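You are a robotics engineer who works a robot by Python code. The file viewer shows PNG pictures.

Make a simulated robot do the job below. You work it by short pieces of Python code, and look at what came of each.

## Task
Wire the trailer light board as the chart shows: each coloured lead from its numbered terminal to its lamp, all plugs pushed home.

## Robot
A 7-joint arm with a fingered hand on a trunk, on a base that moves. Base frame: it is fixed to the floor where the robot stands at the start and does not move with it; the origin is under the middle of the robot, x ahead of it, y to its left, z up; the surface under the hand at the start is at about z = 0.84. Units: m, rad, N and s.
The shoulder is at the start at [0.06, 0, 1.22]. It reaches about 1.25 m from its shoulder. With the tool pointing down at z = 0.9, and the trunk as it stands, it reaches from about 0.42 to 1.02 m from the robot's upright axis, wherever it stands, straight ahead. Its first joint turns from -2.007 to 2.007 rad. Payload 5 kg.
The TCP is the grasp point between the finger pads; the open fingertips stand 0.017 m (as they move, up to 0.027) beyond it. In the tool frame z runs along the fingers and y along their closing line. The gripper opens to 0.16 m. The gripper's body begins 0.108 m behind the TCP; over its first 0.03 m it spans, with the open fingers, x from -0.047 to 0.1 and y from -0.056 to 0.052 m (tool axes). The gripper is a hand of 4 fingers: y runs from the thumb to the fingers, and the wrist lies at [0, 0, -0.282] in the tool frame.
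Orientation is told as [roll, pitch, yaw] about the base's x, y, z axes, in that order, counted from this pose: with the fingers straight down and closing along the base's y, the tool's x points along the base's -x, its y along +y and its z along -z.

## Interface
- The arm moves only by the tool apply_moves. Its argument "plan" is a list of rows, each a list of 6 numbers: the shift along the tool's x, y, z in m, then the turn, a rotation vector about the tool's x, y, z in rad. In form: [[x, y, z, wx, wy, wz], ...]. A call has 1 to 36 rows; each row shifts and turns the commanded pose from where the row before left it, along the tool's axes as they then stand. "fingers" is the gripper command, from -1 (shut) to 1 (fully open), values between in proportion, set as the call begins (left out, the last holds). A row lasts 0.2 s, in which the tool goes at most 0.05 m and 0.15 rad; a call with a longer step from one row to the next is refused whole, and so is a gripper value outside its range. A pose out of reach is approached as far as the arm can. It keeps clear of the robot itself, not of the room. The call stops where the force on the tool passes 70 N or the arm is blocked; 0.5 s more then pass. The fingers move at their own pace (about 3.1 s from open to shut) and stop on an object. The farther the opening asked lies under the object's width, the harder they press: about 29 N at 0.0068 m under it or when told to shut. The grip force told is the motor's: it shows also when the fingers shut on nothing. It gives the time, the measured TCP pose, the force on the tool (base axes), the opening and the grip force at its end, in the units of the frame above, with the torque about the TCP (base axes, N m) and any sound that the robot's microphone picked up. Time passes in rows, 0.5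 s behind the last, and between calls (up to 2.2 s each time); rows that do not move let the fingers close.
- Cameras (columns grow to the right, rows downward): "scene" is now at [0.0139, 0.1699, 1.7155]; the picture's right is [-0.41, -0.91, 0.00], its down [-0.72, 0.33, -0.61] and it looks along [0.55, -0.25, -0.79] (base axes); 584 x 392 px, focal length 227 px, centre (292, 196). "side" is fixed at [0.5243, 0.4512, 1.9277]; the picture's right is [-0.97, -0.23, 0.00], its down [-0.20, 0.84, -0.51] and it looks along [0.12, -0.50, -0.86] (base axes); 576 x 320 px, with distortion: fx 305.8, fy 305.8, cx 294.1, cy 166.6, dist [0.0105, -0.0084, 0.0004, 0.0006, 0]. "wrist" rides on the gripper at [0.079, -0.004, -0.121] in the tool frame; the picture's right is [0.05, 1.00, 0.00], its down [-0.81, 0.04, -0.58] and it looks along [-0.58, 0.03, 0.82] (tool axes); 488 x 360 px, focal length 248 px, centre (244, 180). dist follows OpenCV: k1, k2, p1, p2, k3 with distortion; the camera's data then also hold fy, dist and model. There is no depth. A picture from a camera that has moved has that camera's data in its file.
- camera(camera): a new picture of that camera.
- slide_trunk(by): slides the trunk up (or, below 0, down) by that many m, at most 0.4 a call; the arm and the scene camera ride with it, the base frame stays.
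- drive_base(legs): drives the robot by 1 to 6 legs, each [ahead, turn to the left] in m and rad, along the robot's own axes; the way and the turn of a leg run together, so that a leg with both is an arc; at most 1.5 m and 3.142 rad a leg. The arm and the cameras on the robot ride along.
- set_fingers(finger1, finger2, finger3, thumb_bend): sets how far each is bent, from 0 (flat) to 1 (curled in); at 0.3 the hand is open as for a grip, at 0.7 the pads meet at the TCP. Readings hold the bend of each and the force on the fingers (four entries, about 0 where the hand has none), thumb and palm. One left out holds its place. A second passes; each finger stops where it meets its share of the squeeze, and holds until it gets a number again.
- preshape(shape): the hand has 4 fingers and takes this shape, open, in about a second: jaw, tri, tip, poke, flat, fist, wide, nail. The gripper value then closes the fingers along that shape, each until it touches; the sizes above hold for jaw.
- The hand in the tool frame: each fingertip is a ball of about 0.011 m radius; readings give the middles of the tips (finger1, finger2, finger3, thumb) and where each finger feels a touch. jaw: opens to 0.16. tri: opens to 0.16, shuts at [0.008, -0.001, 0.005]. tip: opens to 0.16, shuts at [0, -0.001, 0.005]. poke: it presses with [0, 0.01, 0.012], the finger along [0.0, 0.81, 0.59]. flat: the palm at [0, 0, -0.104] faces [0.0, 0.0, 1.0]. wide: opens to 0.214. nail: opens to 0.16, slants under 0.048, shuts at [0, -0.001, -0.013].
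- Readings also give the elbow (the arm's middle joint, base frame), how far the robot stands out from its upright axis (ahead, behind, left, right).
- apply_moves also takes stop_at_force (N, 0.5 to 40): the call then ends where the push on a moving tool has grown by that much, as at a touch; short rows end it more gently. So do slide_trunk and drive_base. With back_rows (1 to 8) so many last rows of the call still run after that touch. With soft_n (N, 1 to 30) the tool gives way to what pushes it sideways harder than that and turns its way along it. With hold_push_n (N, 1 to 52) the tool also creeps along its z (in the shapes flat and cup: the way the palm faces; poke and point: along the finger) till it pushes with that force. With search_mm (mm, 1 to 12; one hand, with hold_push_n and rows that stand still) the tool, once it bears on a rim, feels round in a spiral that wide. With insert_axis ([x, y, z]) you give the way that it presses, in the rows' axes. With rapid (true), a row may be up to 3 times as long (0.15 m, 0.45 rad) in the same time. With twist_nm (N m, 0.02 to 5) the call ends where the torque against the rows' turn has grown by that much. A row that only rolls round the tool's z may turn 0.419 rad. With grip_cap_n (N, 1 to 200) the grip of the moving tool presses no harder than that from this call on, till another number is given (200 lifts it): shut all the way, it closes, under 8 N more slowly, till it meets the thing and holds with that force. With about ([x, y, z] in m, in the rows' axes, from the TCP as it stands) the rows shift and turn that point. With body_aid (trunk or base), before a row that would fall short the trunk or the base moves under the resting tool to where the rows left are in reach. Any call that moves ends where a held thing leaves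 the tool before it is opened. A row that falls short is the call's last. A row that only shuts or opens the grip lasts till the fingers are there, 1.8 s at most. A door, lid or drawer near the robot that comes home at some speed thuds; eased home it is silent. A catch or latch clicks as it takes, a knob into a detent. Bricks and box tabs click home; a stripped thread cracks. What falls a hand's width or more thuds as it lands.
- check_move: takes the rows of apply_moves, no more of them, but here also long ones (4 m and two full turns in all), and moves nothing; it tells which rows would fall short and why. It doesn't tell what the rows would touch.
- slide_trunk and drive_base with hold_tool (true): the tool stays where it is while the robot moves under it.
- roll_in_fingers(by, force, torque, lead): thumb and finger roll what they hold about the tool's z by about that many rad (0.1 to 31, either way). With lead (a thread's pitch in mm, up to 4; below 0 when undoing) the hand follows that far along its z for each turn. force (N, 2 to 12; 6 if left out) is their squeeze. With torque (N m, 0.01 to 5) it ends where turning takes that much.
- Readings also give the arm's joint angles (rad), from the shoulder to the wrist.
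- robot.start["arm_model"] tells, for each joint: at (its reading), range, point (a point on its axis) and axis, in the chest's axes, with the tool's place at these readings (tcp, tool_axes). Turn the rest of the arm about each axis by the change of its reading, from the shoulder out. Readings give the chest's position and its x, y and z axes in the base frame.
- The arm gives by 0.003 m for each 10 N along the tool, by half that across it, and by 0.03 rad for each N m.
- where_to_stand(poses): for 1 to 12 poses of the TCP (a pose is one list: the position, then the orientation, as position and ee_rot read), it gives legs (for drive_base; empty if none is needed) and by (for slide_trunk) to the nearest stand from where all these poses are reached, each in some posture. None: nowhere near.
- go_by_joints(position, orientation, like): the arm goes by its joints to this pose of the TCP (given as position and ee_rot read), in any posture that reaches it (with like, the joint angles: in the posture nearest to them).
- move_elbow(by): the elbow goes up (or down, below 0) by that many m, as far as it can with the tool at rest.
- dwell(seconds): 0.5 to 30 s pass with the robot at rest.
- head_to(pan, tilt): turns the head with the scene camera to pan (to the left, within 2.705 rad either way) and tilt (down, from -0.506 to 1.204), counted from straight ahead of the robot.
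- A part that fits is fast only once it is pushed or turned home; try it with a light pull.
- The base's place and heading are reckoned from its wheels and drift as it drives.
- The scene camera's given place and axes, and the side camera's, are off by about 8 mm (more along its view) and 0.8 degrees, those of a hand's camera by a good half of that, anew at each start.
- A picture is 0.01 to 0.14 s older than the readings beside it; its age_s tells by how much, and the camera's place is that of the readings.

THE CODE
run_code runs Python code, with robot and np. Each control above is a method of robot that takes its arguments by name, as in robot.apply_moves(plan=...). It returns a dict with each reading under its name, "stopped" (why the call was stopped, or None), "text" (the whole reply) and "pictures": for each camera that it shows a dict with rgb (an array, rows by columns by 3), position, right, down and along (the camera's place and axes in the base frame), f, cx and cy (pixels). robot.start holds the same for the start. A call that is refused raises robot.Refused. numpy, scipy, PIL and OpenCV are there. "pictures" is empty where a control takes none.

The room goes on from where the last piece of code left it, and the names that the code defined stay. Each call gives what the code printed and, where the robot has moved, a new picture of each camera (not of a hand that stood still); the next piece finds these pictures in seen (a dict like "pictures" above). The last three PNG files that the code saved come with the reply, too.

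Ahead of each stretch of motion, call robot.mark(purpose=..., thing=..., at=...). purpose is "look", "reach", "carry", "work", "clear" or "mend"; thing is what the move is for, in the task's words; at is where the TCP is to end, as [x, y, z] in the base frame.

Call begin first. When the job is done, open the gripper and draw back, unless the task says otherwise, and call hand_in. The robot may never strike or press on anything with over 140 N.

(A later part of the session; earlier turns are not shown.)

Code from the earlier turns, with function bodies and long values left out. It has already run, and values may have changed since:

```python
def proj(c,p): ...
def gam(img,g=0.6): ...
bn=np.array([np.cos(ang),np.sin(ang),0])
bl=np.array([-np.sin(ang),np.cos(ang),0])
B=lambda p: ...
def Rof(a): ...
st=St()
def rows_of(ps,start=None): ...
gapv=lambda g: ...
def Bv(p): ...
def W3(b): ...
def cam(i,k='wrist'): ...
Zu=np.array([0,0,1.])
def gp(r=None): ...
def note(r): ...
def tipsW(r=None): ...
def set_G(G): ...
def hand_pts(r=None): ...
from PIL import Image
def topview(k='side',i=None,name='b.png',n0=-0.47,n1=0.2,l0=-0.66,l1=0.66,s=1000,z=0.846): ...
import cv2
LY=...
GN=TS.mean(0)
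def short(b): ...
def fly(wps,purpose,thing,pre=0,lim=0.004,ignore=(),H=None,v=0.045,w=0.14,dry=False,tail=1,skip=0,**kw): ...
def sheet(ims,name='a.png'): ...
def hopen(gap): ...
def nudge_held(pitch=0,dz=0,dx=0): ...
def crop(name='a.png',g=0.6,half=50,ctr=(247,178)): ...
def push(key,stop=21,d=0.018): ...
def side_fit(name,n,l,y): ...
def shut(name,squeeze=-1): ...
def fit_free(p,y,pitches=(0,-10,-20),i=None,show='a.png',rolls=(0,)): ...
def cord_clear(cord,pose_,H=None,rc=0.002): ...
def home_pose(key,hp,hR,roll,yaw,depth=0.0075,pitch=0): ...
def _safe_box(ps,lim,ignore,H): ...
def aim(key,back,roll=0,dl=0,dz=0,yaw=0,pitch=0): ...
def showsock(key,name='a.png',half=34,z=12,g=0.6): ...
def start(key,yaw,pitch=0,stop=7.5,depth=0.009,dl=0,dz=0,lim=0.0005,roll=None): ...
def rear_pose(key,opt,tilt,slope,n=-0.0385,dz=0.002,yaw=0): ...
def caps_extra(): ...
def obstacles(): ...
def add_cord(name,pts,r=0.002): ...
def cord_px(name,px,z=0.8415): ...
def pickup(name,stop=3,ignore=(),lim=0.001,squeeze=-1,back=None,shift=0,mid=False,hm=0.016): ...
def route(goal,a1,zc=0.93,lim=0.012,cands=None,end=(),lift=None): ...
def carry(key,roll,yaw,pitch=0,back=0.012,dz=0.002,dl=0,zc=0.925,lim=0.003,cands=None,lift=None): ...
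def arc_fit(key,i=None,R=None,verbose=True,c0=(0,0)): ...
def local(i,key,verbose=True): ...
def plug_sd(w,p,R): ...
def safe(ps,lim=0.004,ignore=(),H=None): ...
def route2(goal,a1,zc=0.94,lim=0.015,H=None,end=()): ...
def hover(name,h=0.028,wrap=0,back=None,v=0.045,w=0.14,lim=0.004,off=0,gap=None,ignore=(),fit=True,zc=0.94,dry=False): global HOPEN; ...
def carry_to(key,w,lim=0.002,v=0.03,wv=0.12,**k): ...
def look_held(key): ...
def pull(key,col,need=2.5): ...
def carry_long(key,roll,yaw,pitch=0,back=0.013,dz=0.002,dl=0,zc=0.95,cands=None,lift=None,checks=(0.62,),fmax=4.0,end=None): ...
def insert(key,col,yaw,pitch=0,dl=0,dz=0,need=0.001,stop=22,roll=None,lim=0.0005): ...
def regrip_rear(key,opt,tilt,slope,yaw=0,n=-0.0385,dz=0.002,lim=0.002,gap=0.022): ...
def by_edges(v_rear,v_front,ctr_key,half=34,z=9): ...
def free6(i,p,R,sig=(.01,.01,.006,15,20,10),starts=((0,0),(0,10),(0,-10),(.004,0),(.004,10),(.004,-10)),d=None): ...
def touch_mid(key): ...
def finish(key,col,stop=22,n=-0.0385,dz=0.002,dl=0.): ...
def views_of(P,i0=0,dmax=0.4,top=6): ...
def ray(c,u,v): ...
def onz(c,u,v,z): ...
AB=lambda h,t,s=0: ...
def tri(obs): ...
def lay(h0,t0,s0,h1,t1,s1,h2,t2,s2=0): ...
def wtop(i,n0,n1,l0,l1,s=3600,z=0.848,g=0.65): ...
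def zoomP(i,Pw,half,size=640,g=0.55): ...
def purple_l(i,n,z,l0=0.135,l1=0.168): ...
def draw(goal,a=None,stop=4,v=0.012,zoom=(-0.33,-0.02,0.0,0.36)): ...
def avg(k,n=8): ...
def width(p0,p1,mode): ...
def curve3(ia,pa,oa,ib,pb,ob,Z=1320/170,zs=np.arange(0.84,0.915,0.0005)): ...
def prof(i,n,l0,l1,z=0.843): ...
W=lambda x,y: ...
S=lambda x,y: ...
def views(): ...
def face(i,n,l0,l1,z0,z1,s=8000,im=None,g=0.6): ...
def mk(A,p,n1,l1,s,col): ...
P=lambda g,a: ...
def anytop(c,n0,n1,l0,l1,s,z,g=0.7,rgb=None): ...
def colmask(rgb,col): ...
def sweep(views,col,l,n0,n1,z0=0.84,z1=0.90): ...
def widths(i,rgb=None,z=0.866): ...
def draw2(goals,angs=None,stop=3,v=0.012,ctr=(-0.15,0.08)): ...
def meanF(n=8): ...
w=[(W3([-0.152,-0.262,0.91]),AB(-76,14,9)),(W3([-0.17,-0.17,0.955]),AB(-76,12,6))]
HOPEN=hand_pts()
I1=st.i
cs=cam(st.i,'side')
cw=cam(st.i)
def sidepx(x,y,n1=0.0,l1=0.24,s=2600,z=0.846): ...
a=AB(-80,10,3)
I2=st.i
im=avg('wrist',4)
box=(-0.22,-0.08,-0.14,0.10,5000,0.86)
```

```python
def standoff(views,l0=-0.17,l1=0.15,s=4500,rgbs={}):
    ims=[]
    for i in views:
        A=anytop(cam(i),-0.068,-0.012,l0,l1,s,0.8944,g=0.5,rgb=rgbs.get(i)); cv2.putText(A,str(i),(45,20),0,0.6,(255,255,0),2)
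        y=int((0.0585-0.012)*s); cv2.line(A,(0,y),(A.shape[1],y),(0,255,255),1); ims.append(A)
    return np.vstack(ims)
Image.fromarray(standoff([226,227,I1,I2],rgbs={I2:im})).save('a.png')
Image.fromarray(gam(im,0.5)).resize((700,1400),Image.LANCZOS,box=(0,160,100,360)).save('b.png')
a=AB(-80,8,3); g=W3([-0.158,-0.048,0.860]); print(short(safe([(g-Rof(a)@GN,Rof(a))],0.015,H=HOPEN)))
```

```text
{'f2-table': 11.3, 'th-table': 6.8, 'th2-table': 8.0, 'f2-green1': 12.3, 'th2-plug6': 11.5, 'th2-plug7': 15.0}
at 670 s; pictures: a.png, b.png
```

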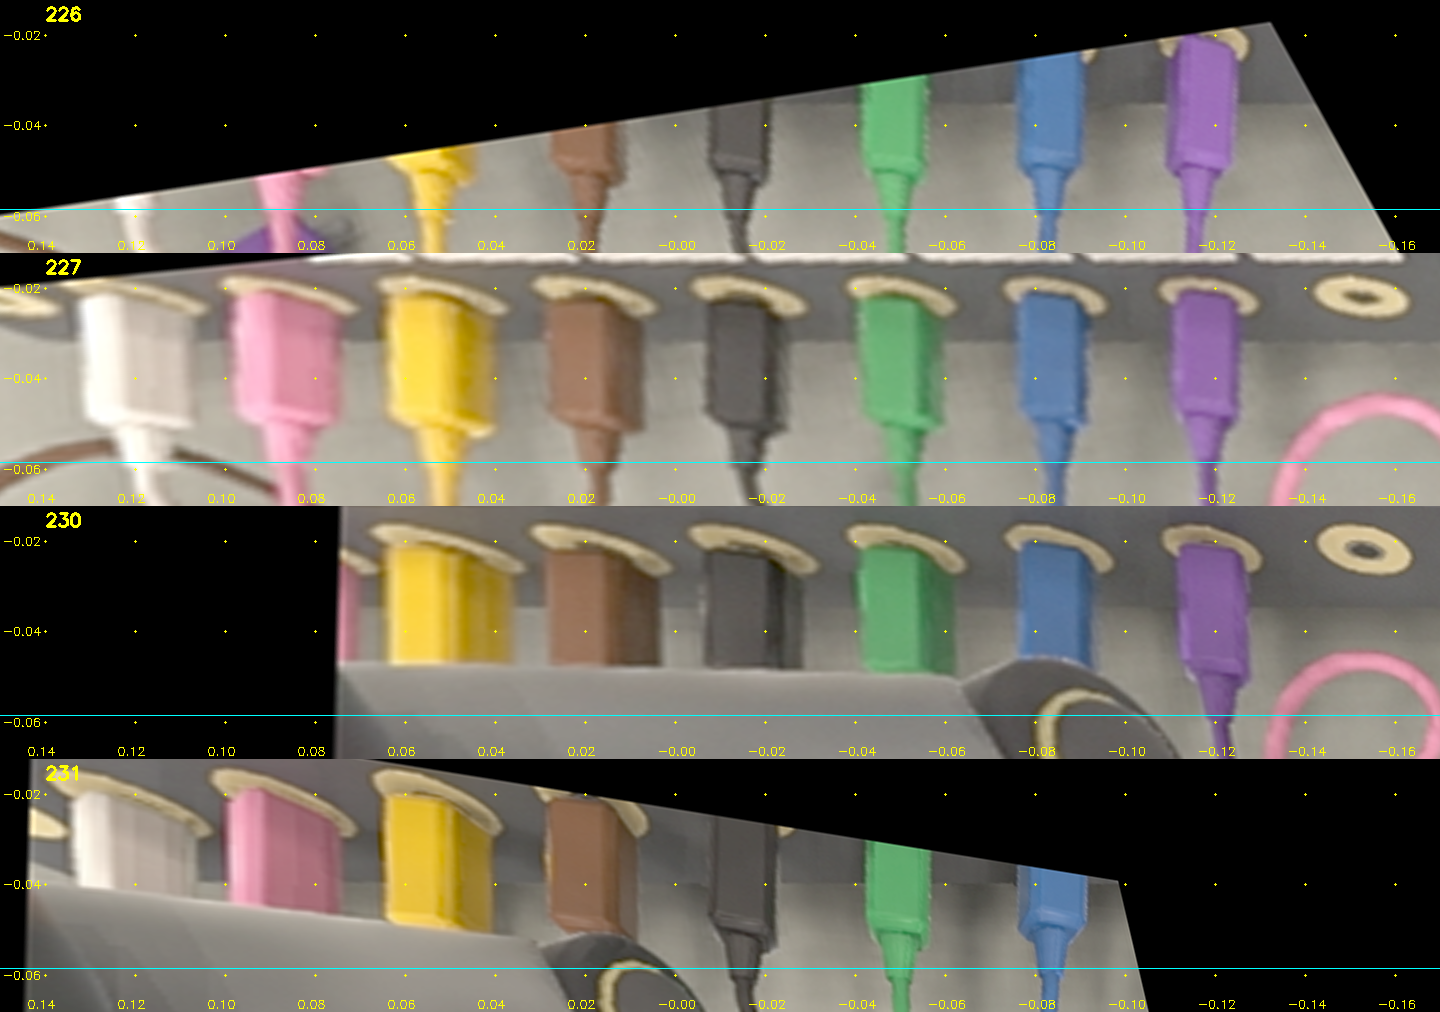

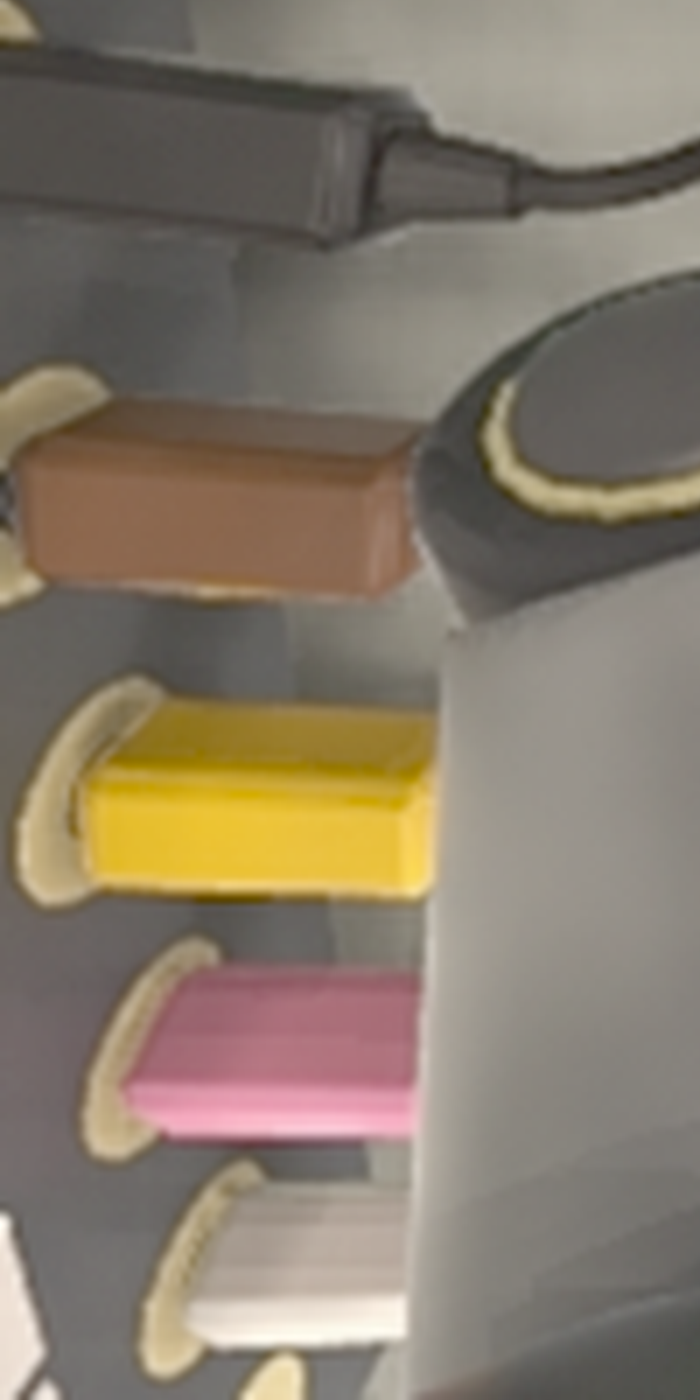

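```python
LY.pop('green1',None); LY.pop('brown1',None)
a=AB(-80,8,3); g=W3([-0.158,-0.047,0.860])
fly([(g+Zu*0.018,a),(g,a)],'reach','purple lead',H=HOPEN,v=0.008,w=0.06,tail=2,lim=0.002)
print(Bv(tipsW()))
im=avg('wrist',2)
Image.fromarray(gam(im,0.5)).resize((1200,1000),Image.LANCZOS,box=(190,120,310,220)).save('a.png')
A=anytop(cam(st.i),-0.20,-0.12,-0.10,0.01,10000,0.856,g=0.55,rgb=im)
for t in tipsW()[[1,3]]: mk(A,t,-0.12,0.01,10000,(0,255,255))
mk(A,gp(),-0.12,0.01,10000,(255,0,0)); Image.fromarray(A).save('b.png')
```

```text
[232] t 672.2 stop None | G [ 0.5951 -0.2172  0.8586] B [-0.1557 -0.0479  0.8586] angerr [ 0.14 -0.52  0.1 ] read-cam [-0.7  1.1  0.5] F [-0.1, 1.3, 1.9] M [-0.01, -0.05, 0.0] gap 0.0119 gf 0.2 ff [0.0, 0.0, 0.0, 0.0, 0.1, 0.0]
    q [-0.278, 0.97, -0.747, 1.983, 0.836, 0.604, 2.15] elb [0.4841, 0.0918, 1.4701]
    ['mean force: [0.38, 0.23, 1.43]']
[[-0.2733 -0.0975  0.8781]
 [-0.1748 -0.0509  0.8602]
 [-0.2852 -0.0391  0.8718]
 [-0.1391 -0.045   0.8576]]
at 672 s; pictures: scene, wrist, side, a.png, b.png
```

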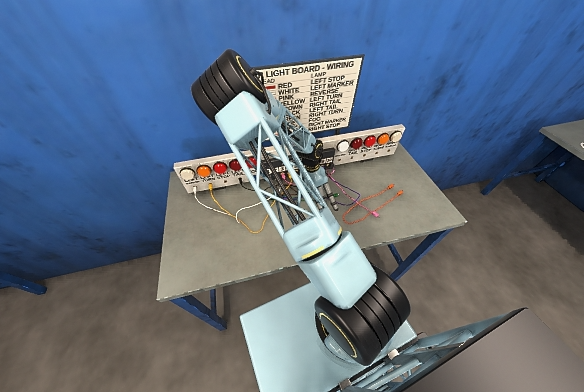

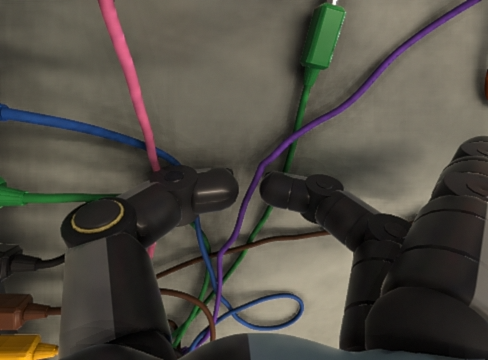

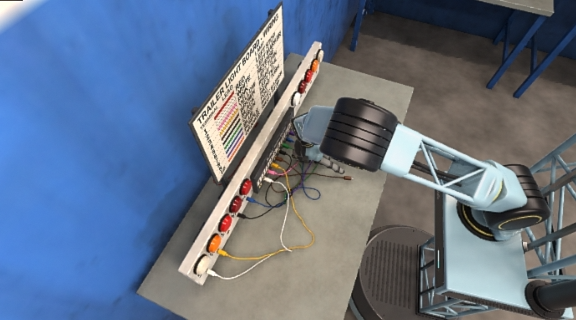

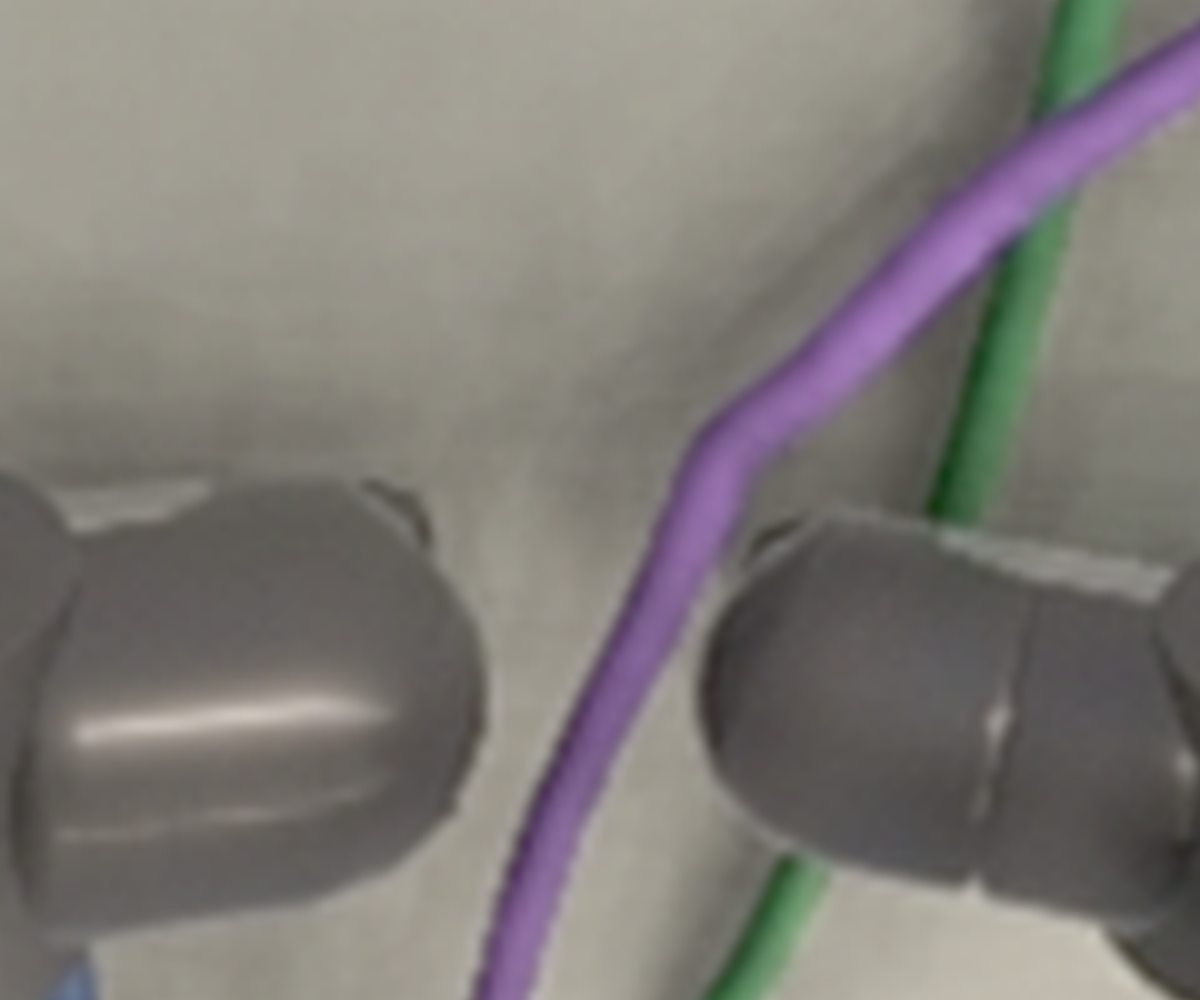

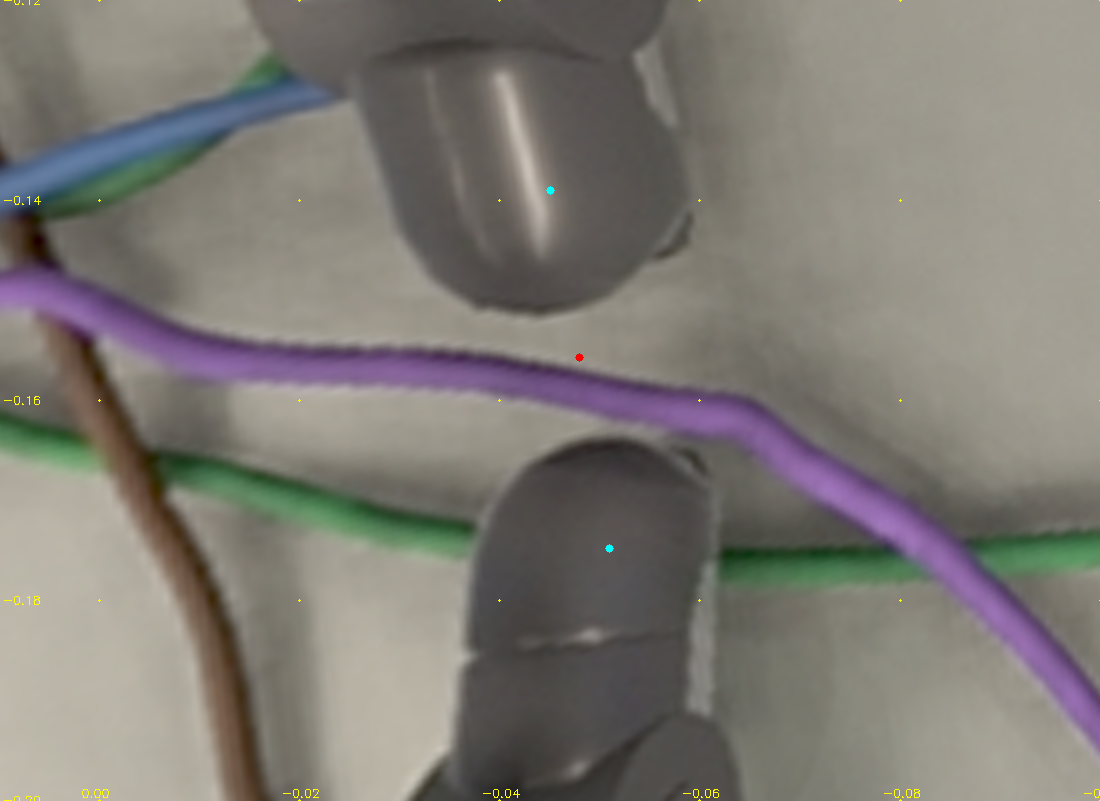

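```python
g=gp(); a1=st.a.copy(); a2=AB(-80,6,3)
ps=[P(g-bn*0.0008,a1),P(g-bn*0.0016,a1),P(g-bn*0.002,a1),P(g-bn*0.002+Zu*0.001,a1)]
for j,(dz,dn,dl) in enumerate([(0.006,-0.002,0.001),(0.015,-0.003,0.003),(0.027,-0.005,0.006),(0.040,-0.008,0.010),(0.052,-0.011,0.014),(0.063,-0.014,0.018),(0.072,-0.016,0.021),(0.078,-0.018,0.023)]):
    f=(j+1)/8; ps.append(P(g+Zu*dz+bn*dn+bl*dl,a1*(1-f)+a2*f))
robot.mark(purpose='carry',thing='purple lead',at=[float(x) for x in ps[-1][0]])
r=robot.apply_moves(plan=rows_of(ps)+[[0.]*6],fingers=-1); st.a=a2; note(r)
im=avg('wrist',4)
Image.fromarray(gam(im,0.5)).resize((1400,1200),Image.LANCZOS,box=(100,120,380,360)).save('a.png')
Image.fromarray(gam(cam(I2)['rgb'],0.5)).resize((1200,1200),Image.LANCZOS,box=(140,250,250,360)).save('b.png')
```

```text
[233] t 675.3 stop None | G [ 0.5796 -0.1935  0.936 ] B [-0.175  -0.0272  0.936 ] angerr [-0.14  0.21 -0.02] read-cam [-1.5  3.3  0.5] F [-0.6, 0.9, -1.1] M [-0.01, -0.01, 0.03] gap 0.0 gf 29.3 ff [0.0, 0.0, 0.0, 0.0, 0.0, 0.0]
    q [-0.38, 0.841, -0.853, 2.046, 0.742, 0.714, 2.21] elb [0.4376, 0.1182, 1.528]
at 676 s; pictures: scene, wrist, side, a.png, b.png
```

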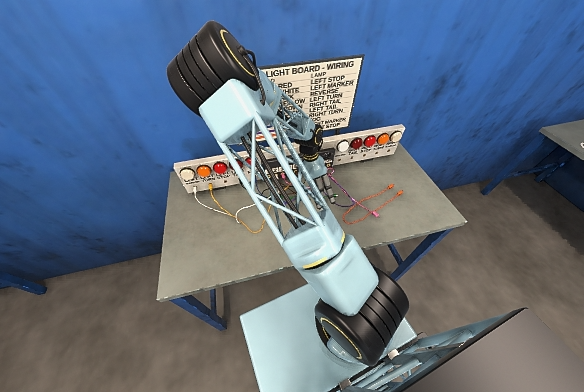

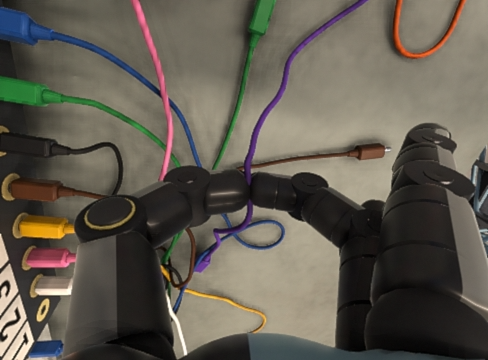

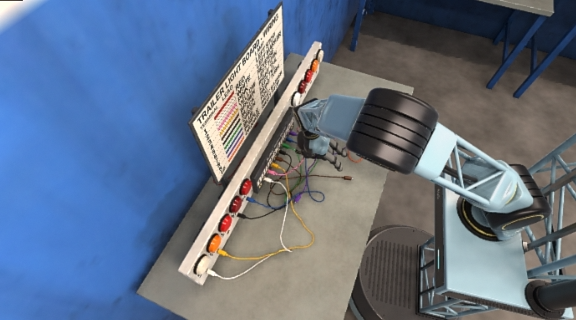

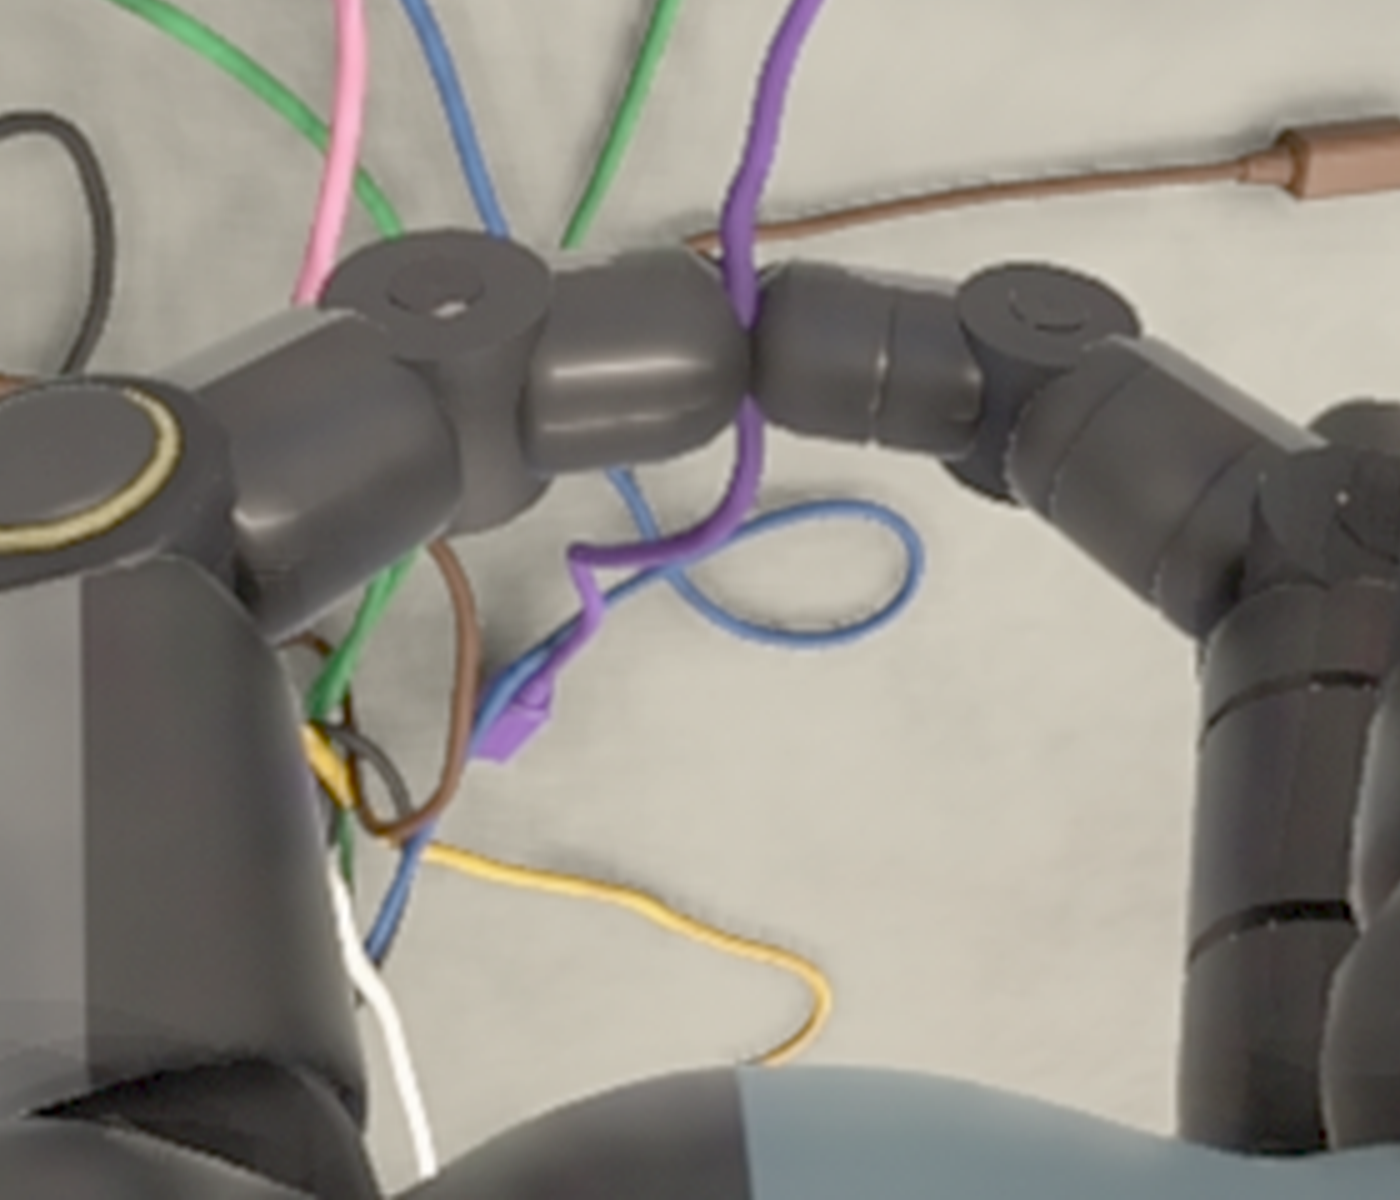

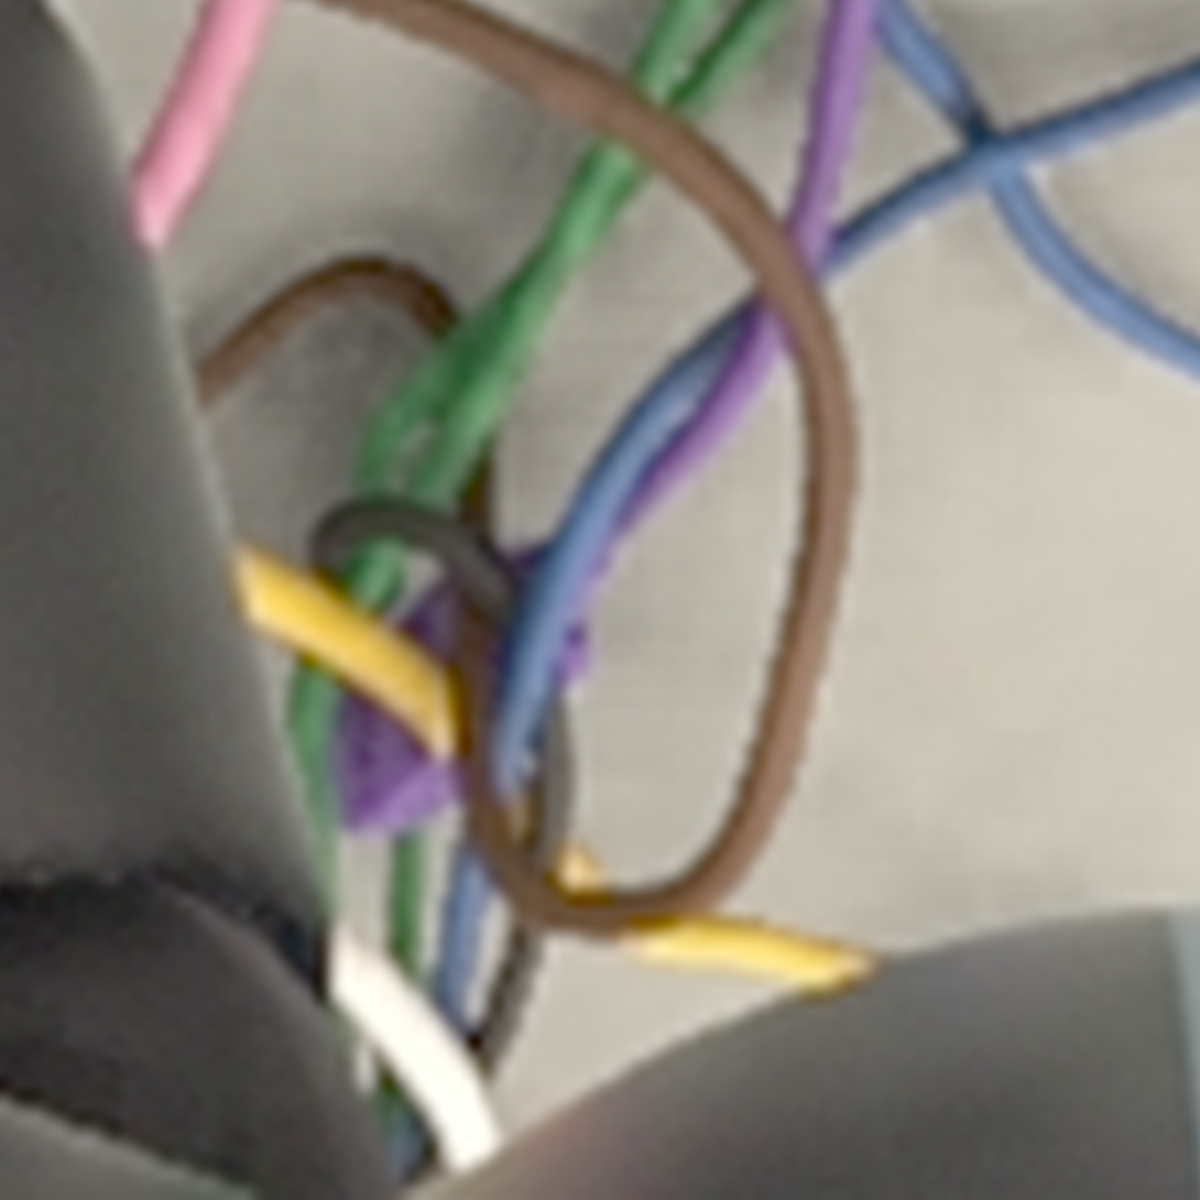

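```python
draw2([(-0.205,-0.045,0.98),(-0.215,-0.08,1.075)],[AB(-80,10,5),AB(-78,16,8)],v=0.012,stop=3)
Image.fromarray(gam(avg('scene',3),0.65)).resize((1400,1000),Image.LANCZOS,box=(270,120,410,220)).save('c.png')
```

```text
[234] t 682.5 stop None | G [ 0.5319 -0.2381  1.0761] B [-0.2143 -0.0793  1.0761] angerr [-10.09   4.69   2.56] read-cam [-1.8  1.1  0.3] F [0.3, 1.1, -0.1] M [0.04, -0.01, 0.01] gap 0.0 gf 28.9 ff [0.0, 0.1, 0.0, 0.0, 0.1, 0.0]
    q [-0.611, 0.735, -1.19, 2.089, 0.45, 0.833, 2.297] elb [0.3678, 0.1685, 1.5768]
at 683 s; pictures: scene, wrist, side, a.png, b.png, c.png
```

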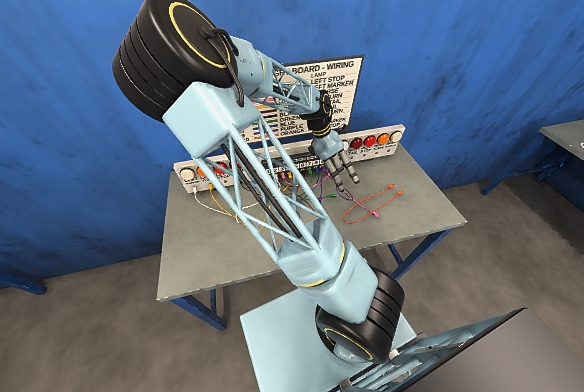

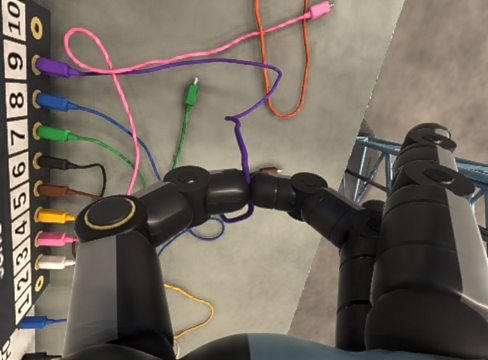

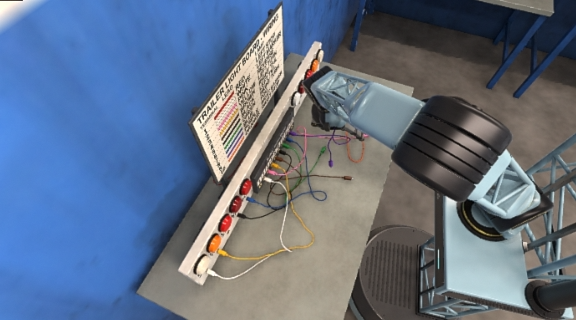

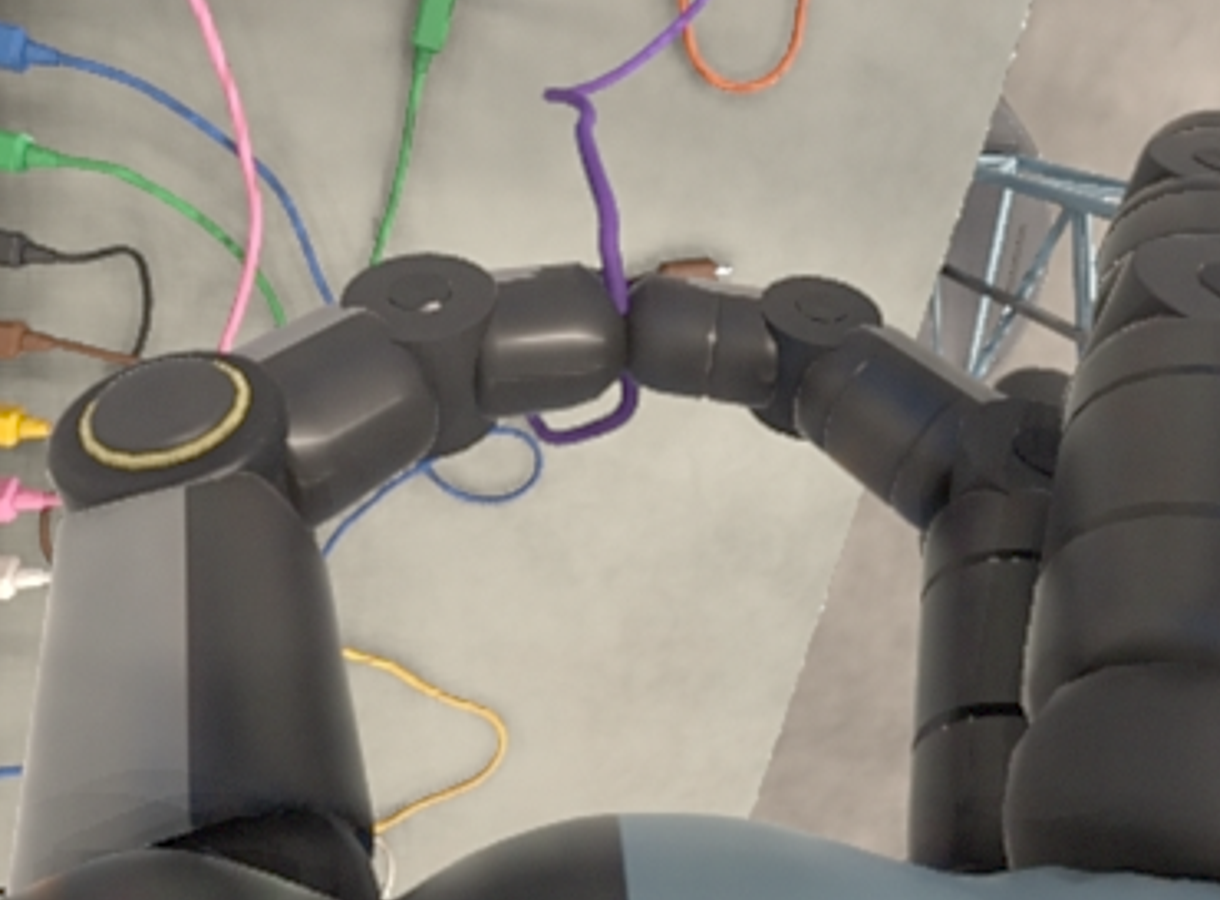

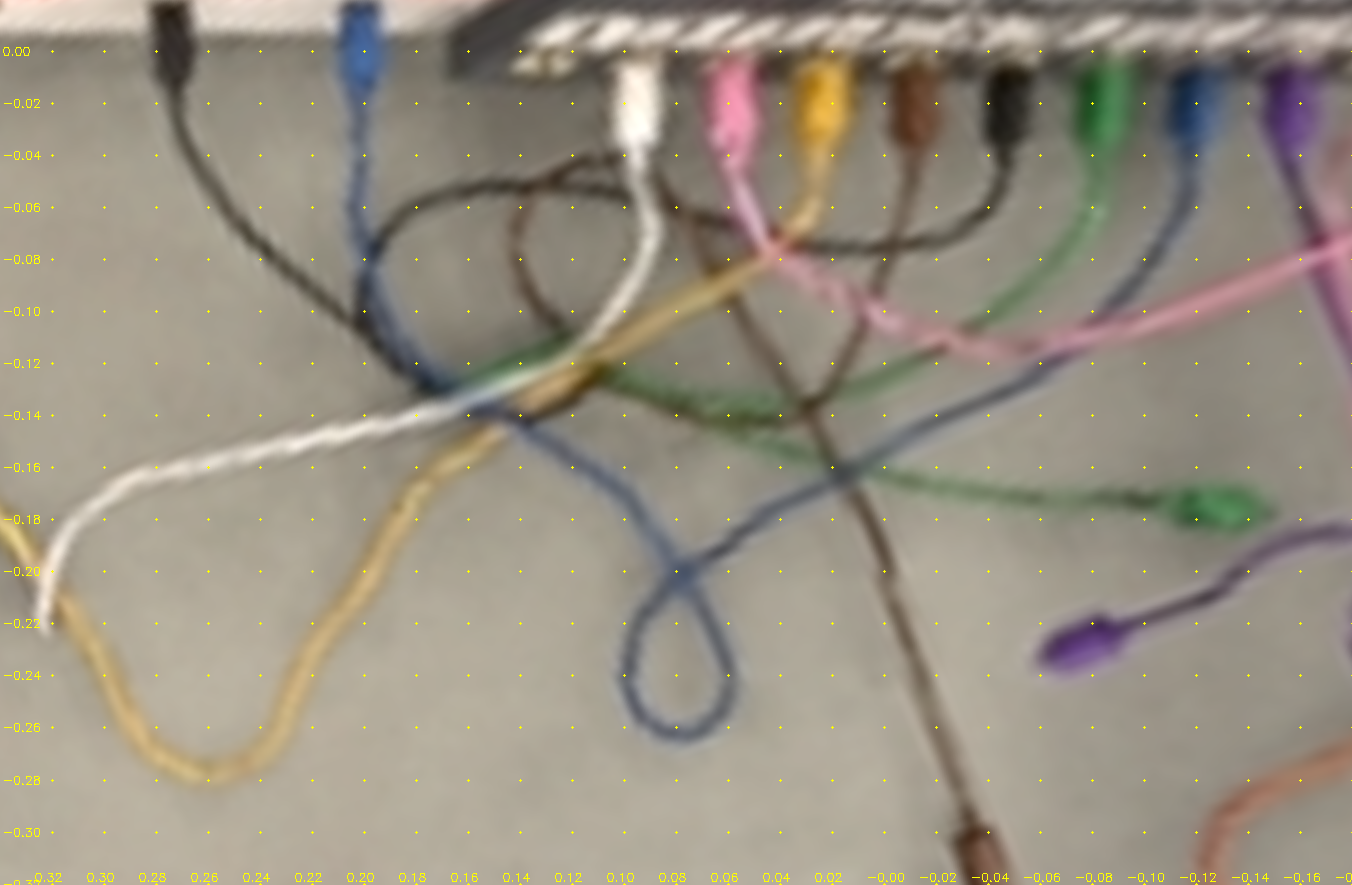

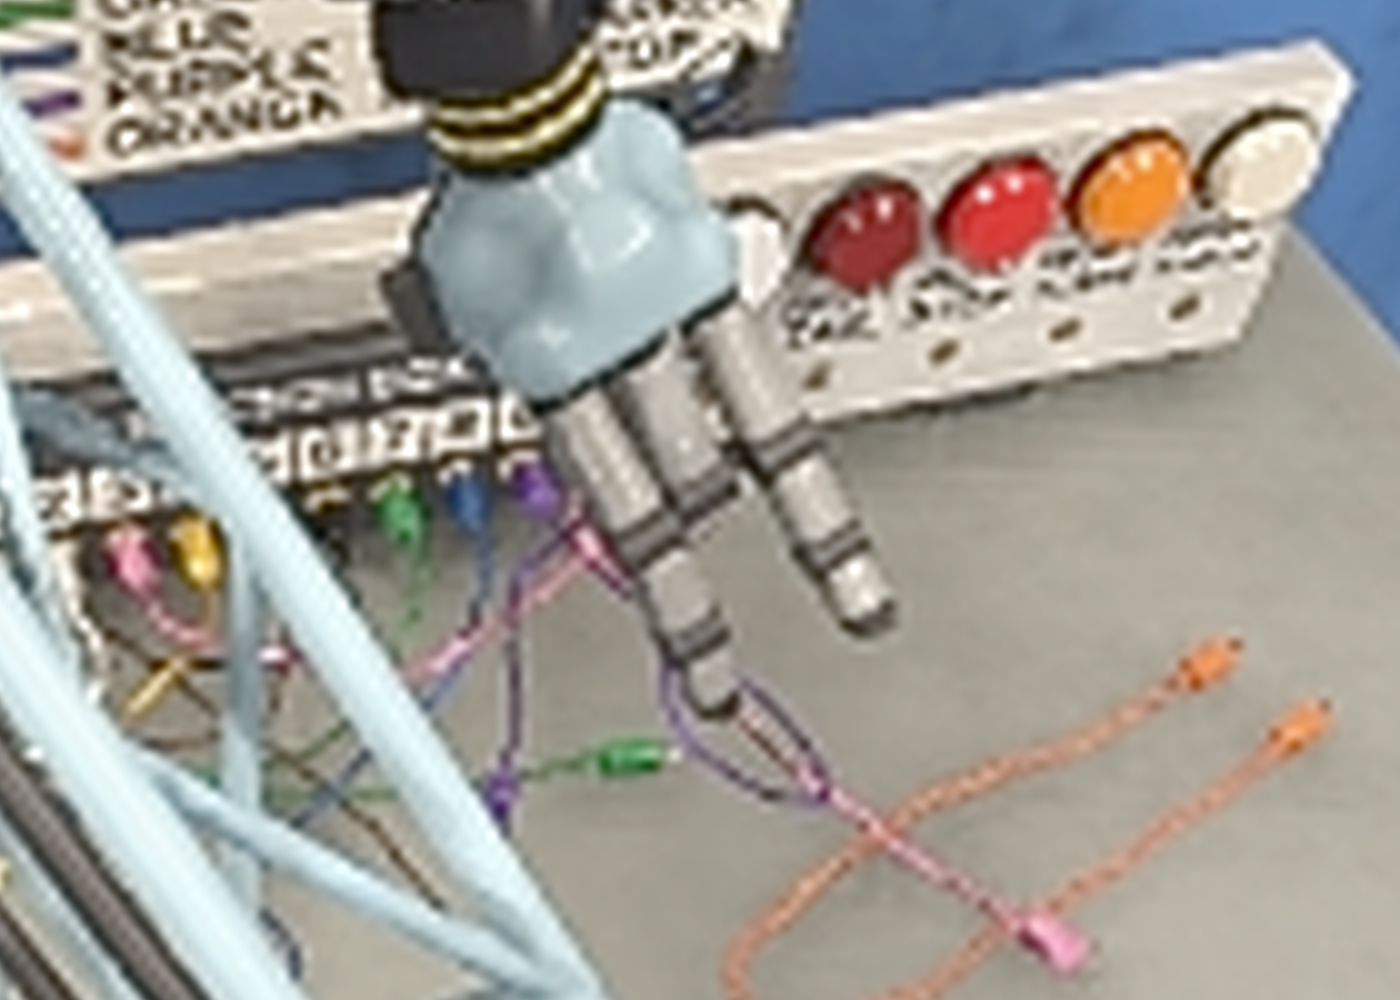

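```python
cs=cam(st.i,'side')
p=tri([('side',*sidepx(1085,642,0.02,0.34)),('scene',270+50.2,120+79.5)]); print('plug',B(p),'pinch',B(gp()),st.a)
Image.fromarray(np.vstack([anytop(cam(228),-0.36,-0.02,-0.52,-0.1,2000,0.846,g=0.6),anytop(cam(229),-0.36,-0.02,-0.52,-0.1,2000,0.846,g=0.6)])).save('a.png')
topview()
```

```text
plug [-0.234  -0.0339  0.9171] pinch [-0.2143 -0.0793  1.0761] [-268.5577  -16.0944    9.043     3.    ]
at 683 s; pictures: a.png, b.png
```

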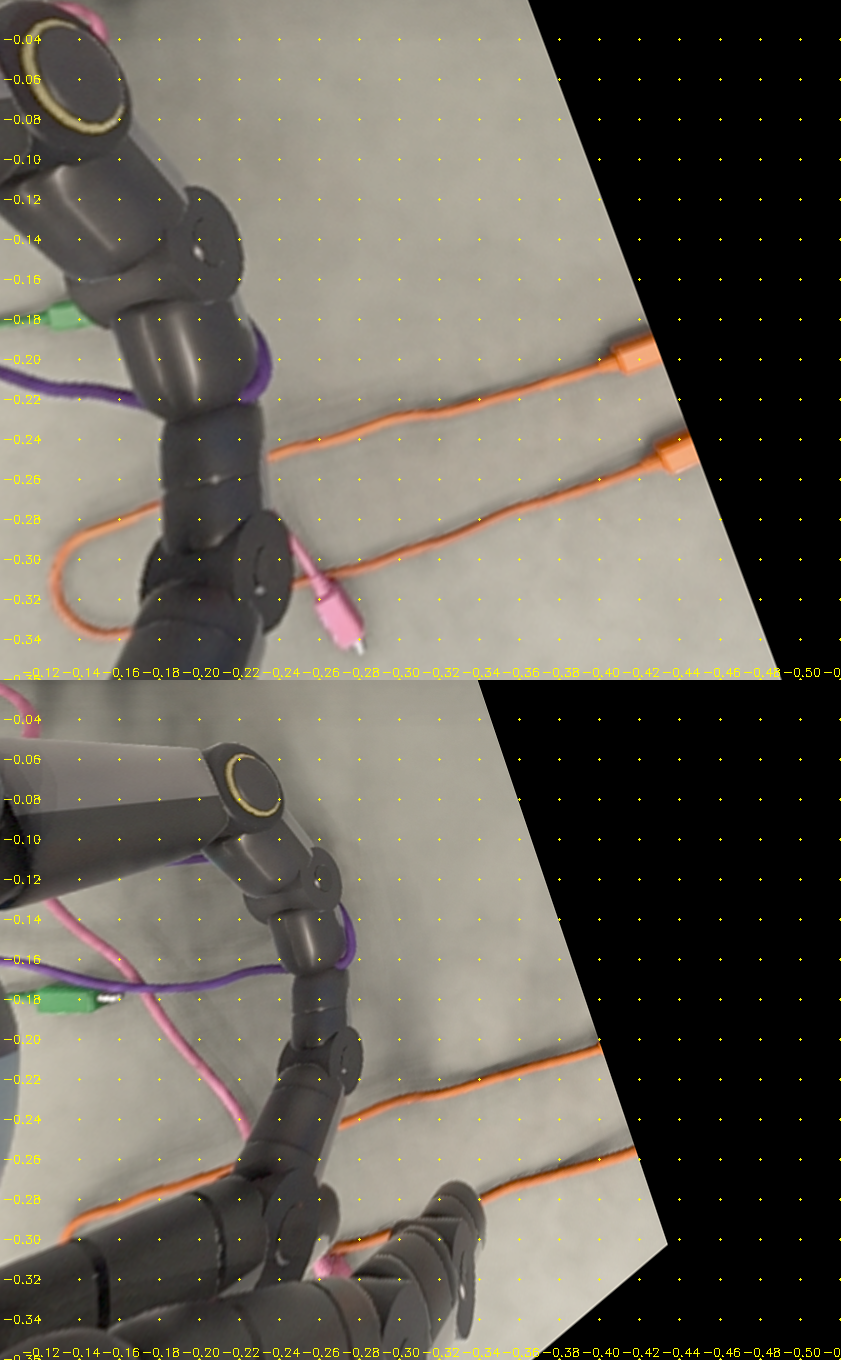

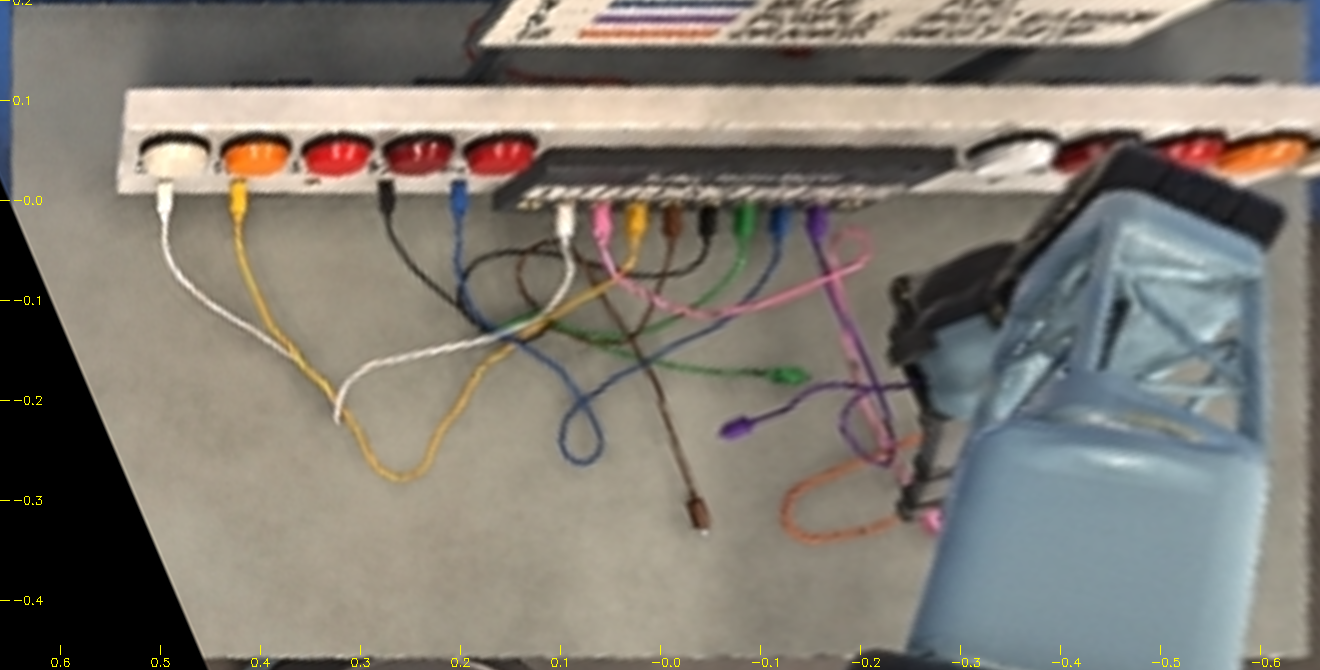

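```python
set_G(GN)
w=[(W3([-0.16,-0.30,1.085]),AB(-55,18,8)),(W3([-0.075,-0.512,1.062]),AB(-30,20,8))]
fly(w,'carry','purple lead',v=0.03,w=0.1,tail=4,lim=0.01)
Image.fromarray(gam(avg('wrist',3),0.55)).resize((1464,1080),Image.LANCZOS).save('a.png')
Image.fromarray(gam(avg('side',4),0.65)).resize((1400,1200),Image.LANCZOS,box=(280,40,420,160)).save('b.png')
Image.fromarray(gam(avg('scene',3),0.65)).resize((1400,1000),Image.LANCZOS,box=(310,110,450,210)).save('c.png')
```

```text
[235] t 687.2 stop None | G [ 0.598  -0.6877  1.0595] B [-0.0725 -0.511   1.0595] angerr [-0.13  0.05  0.16] read-cam [-1.   1.5 -0.1] F [-0.3, -0.1, -0.7] M [-0.01, -0.03, 0.01] gap 0.0 gf 29.2 ff [0.0, 0.0, 0.2, 0.0, 0.0, 0.1]
    q [0.513, 0.838, -0.567, 1.449, 0.466, 0.593, 1.072] elb [0.3929, -0.2135, 1.5239]
    ['mean force: [0.3, 0.69, -0.6]']
at 688 s; pictures: scene, wrist, side, a.png, b.png, c.png
```

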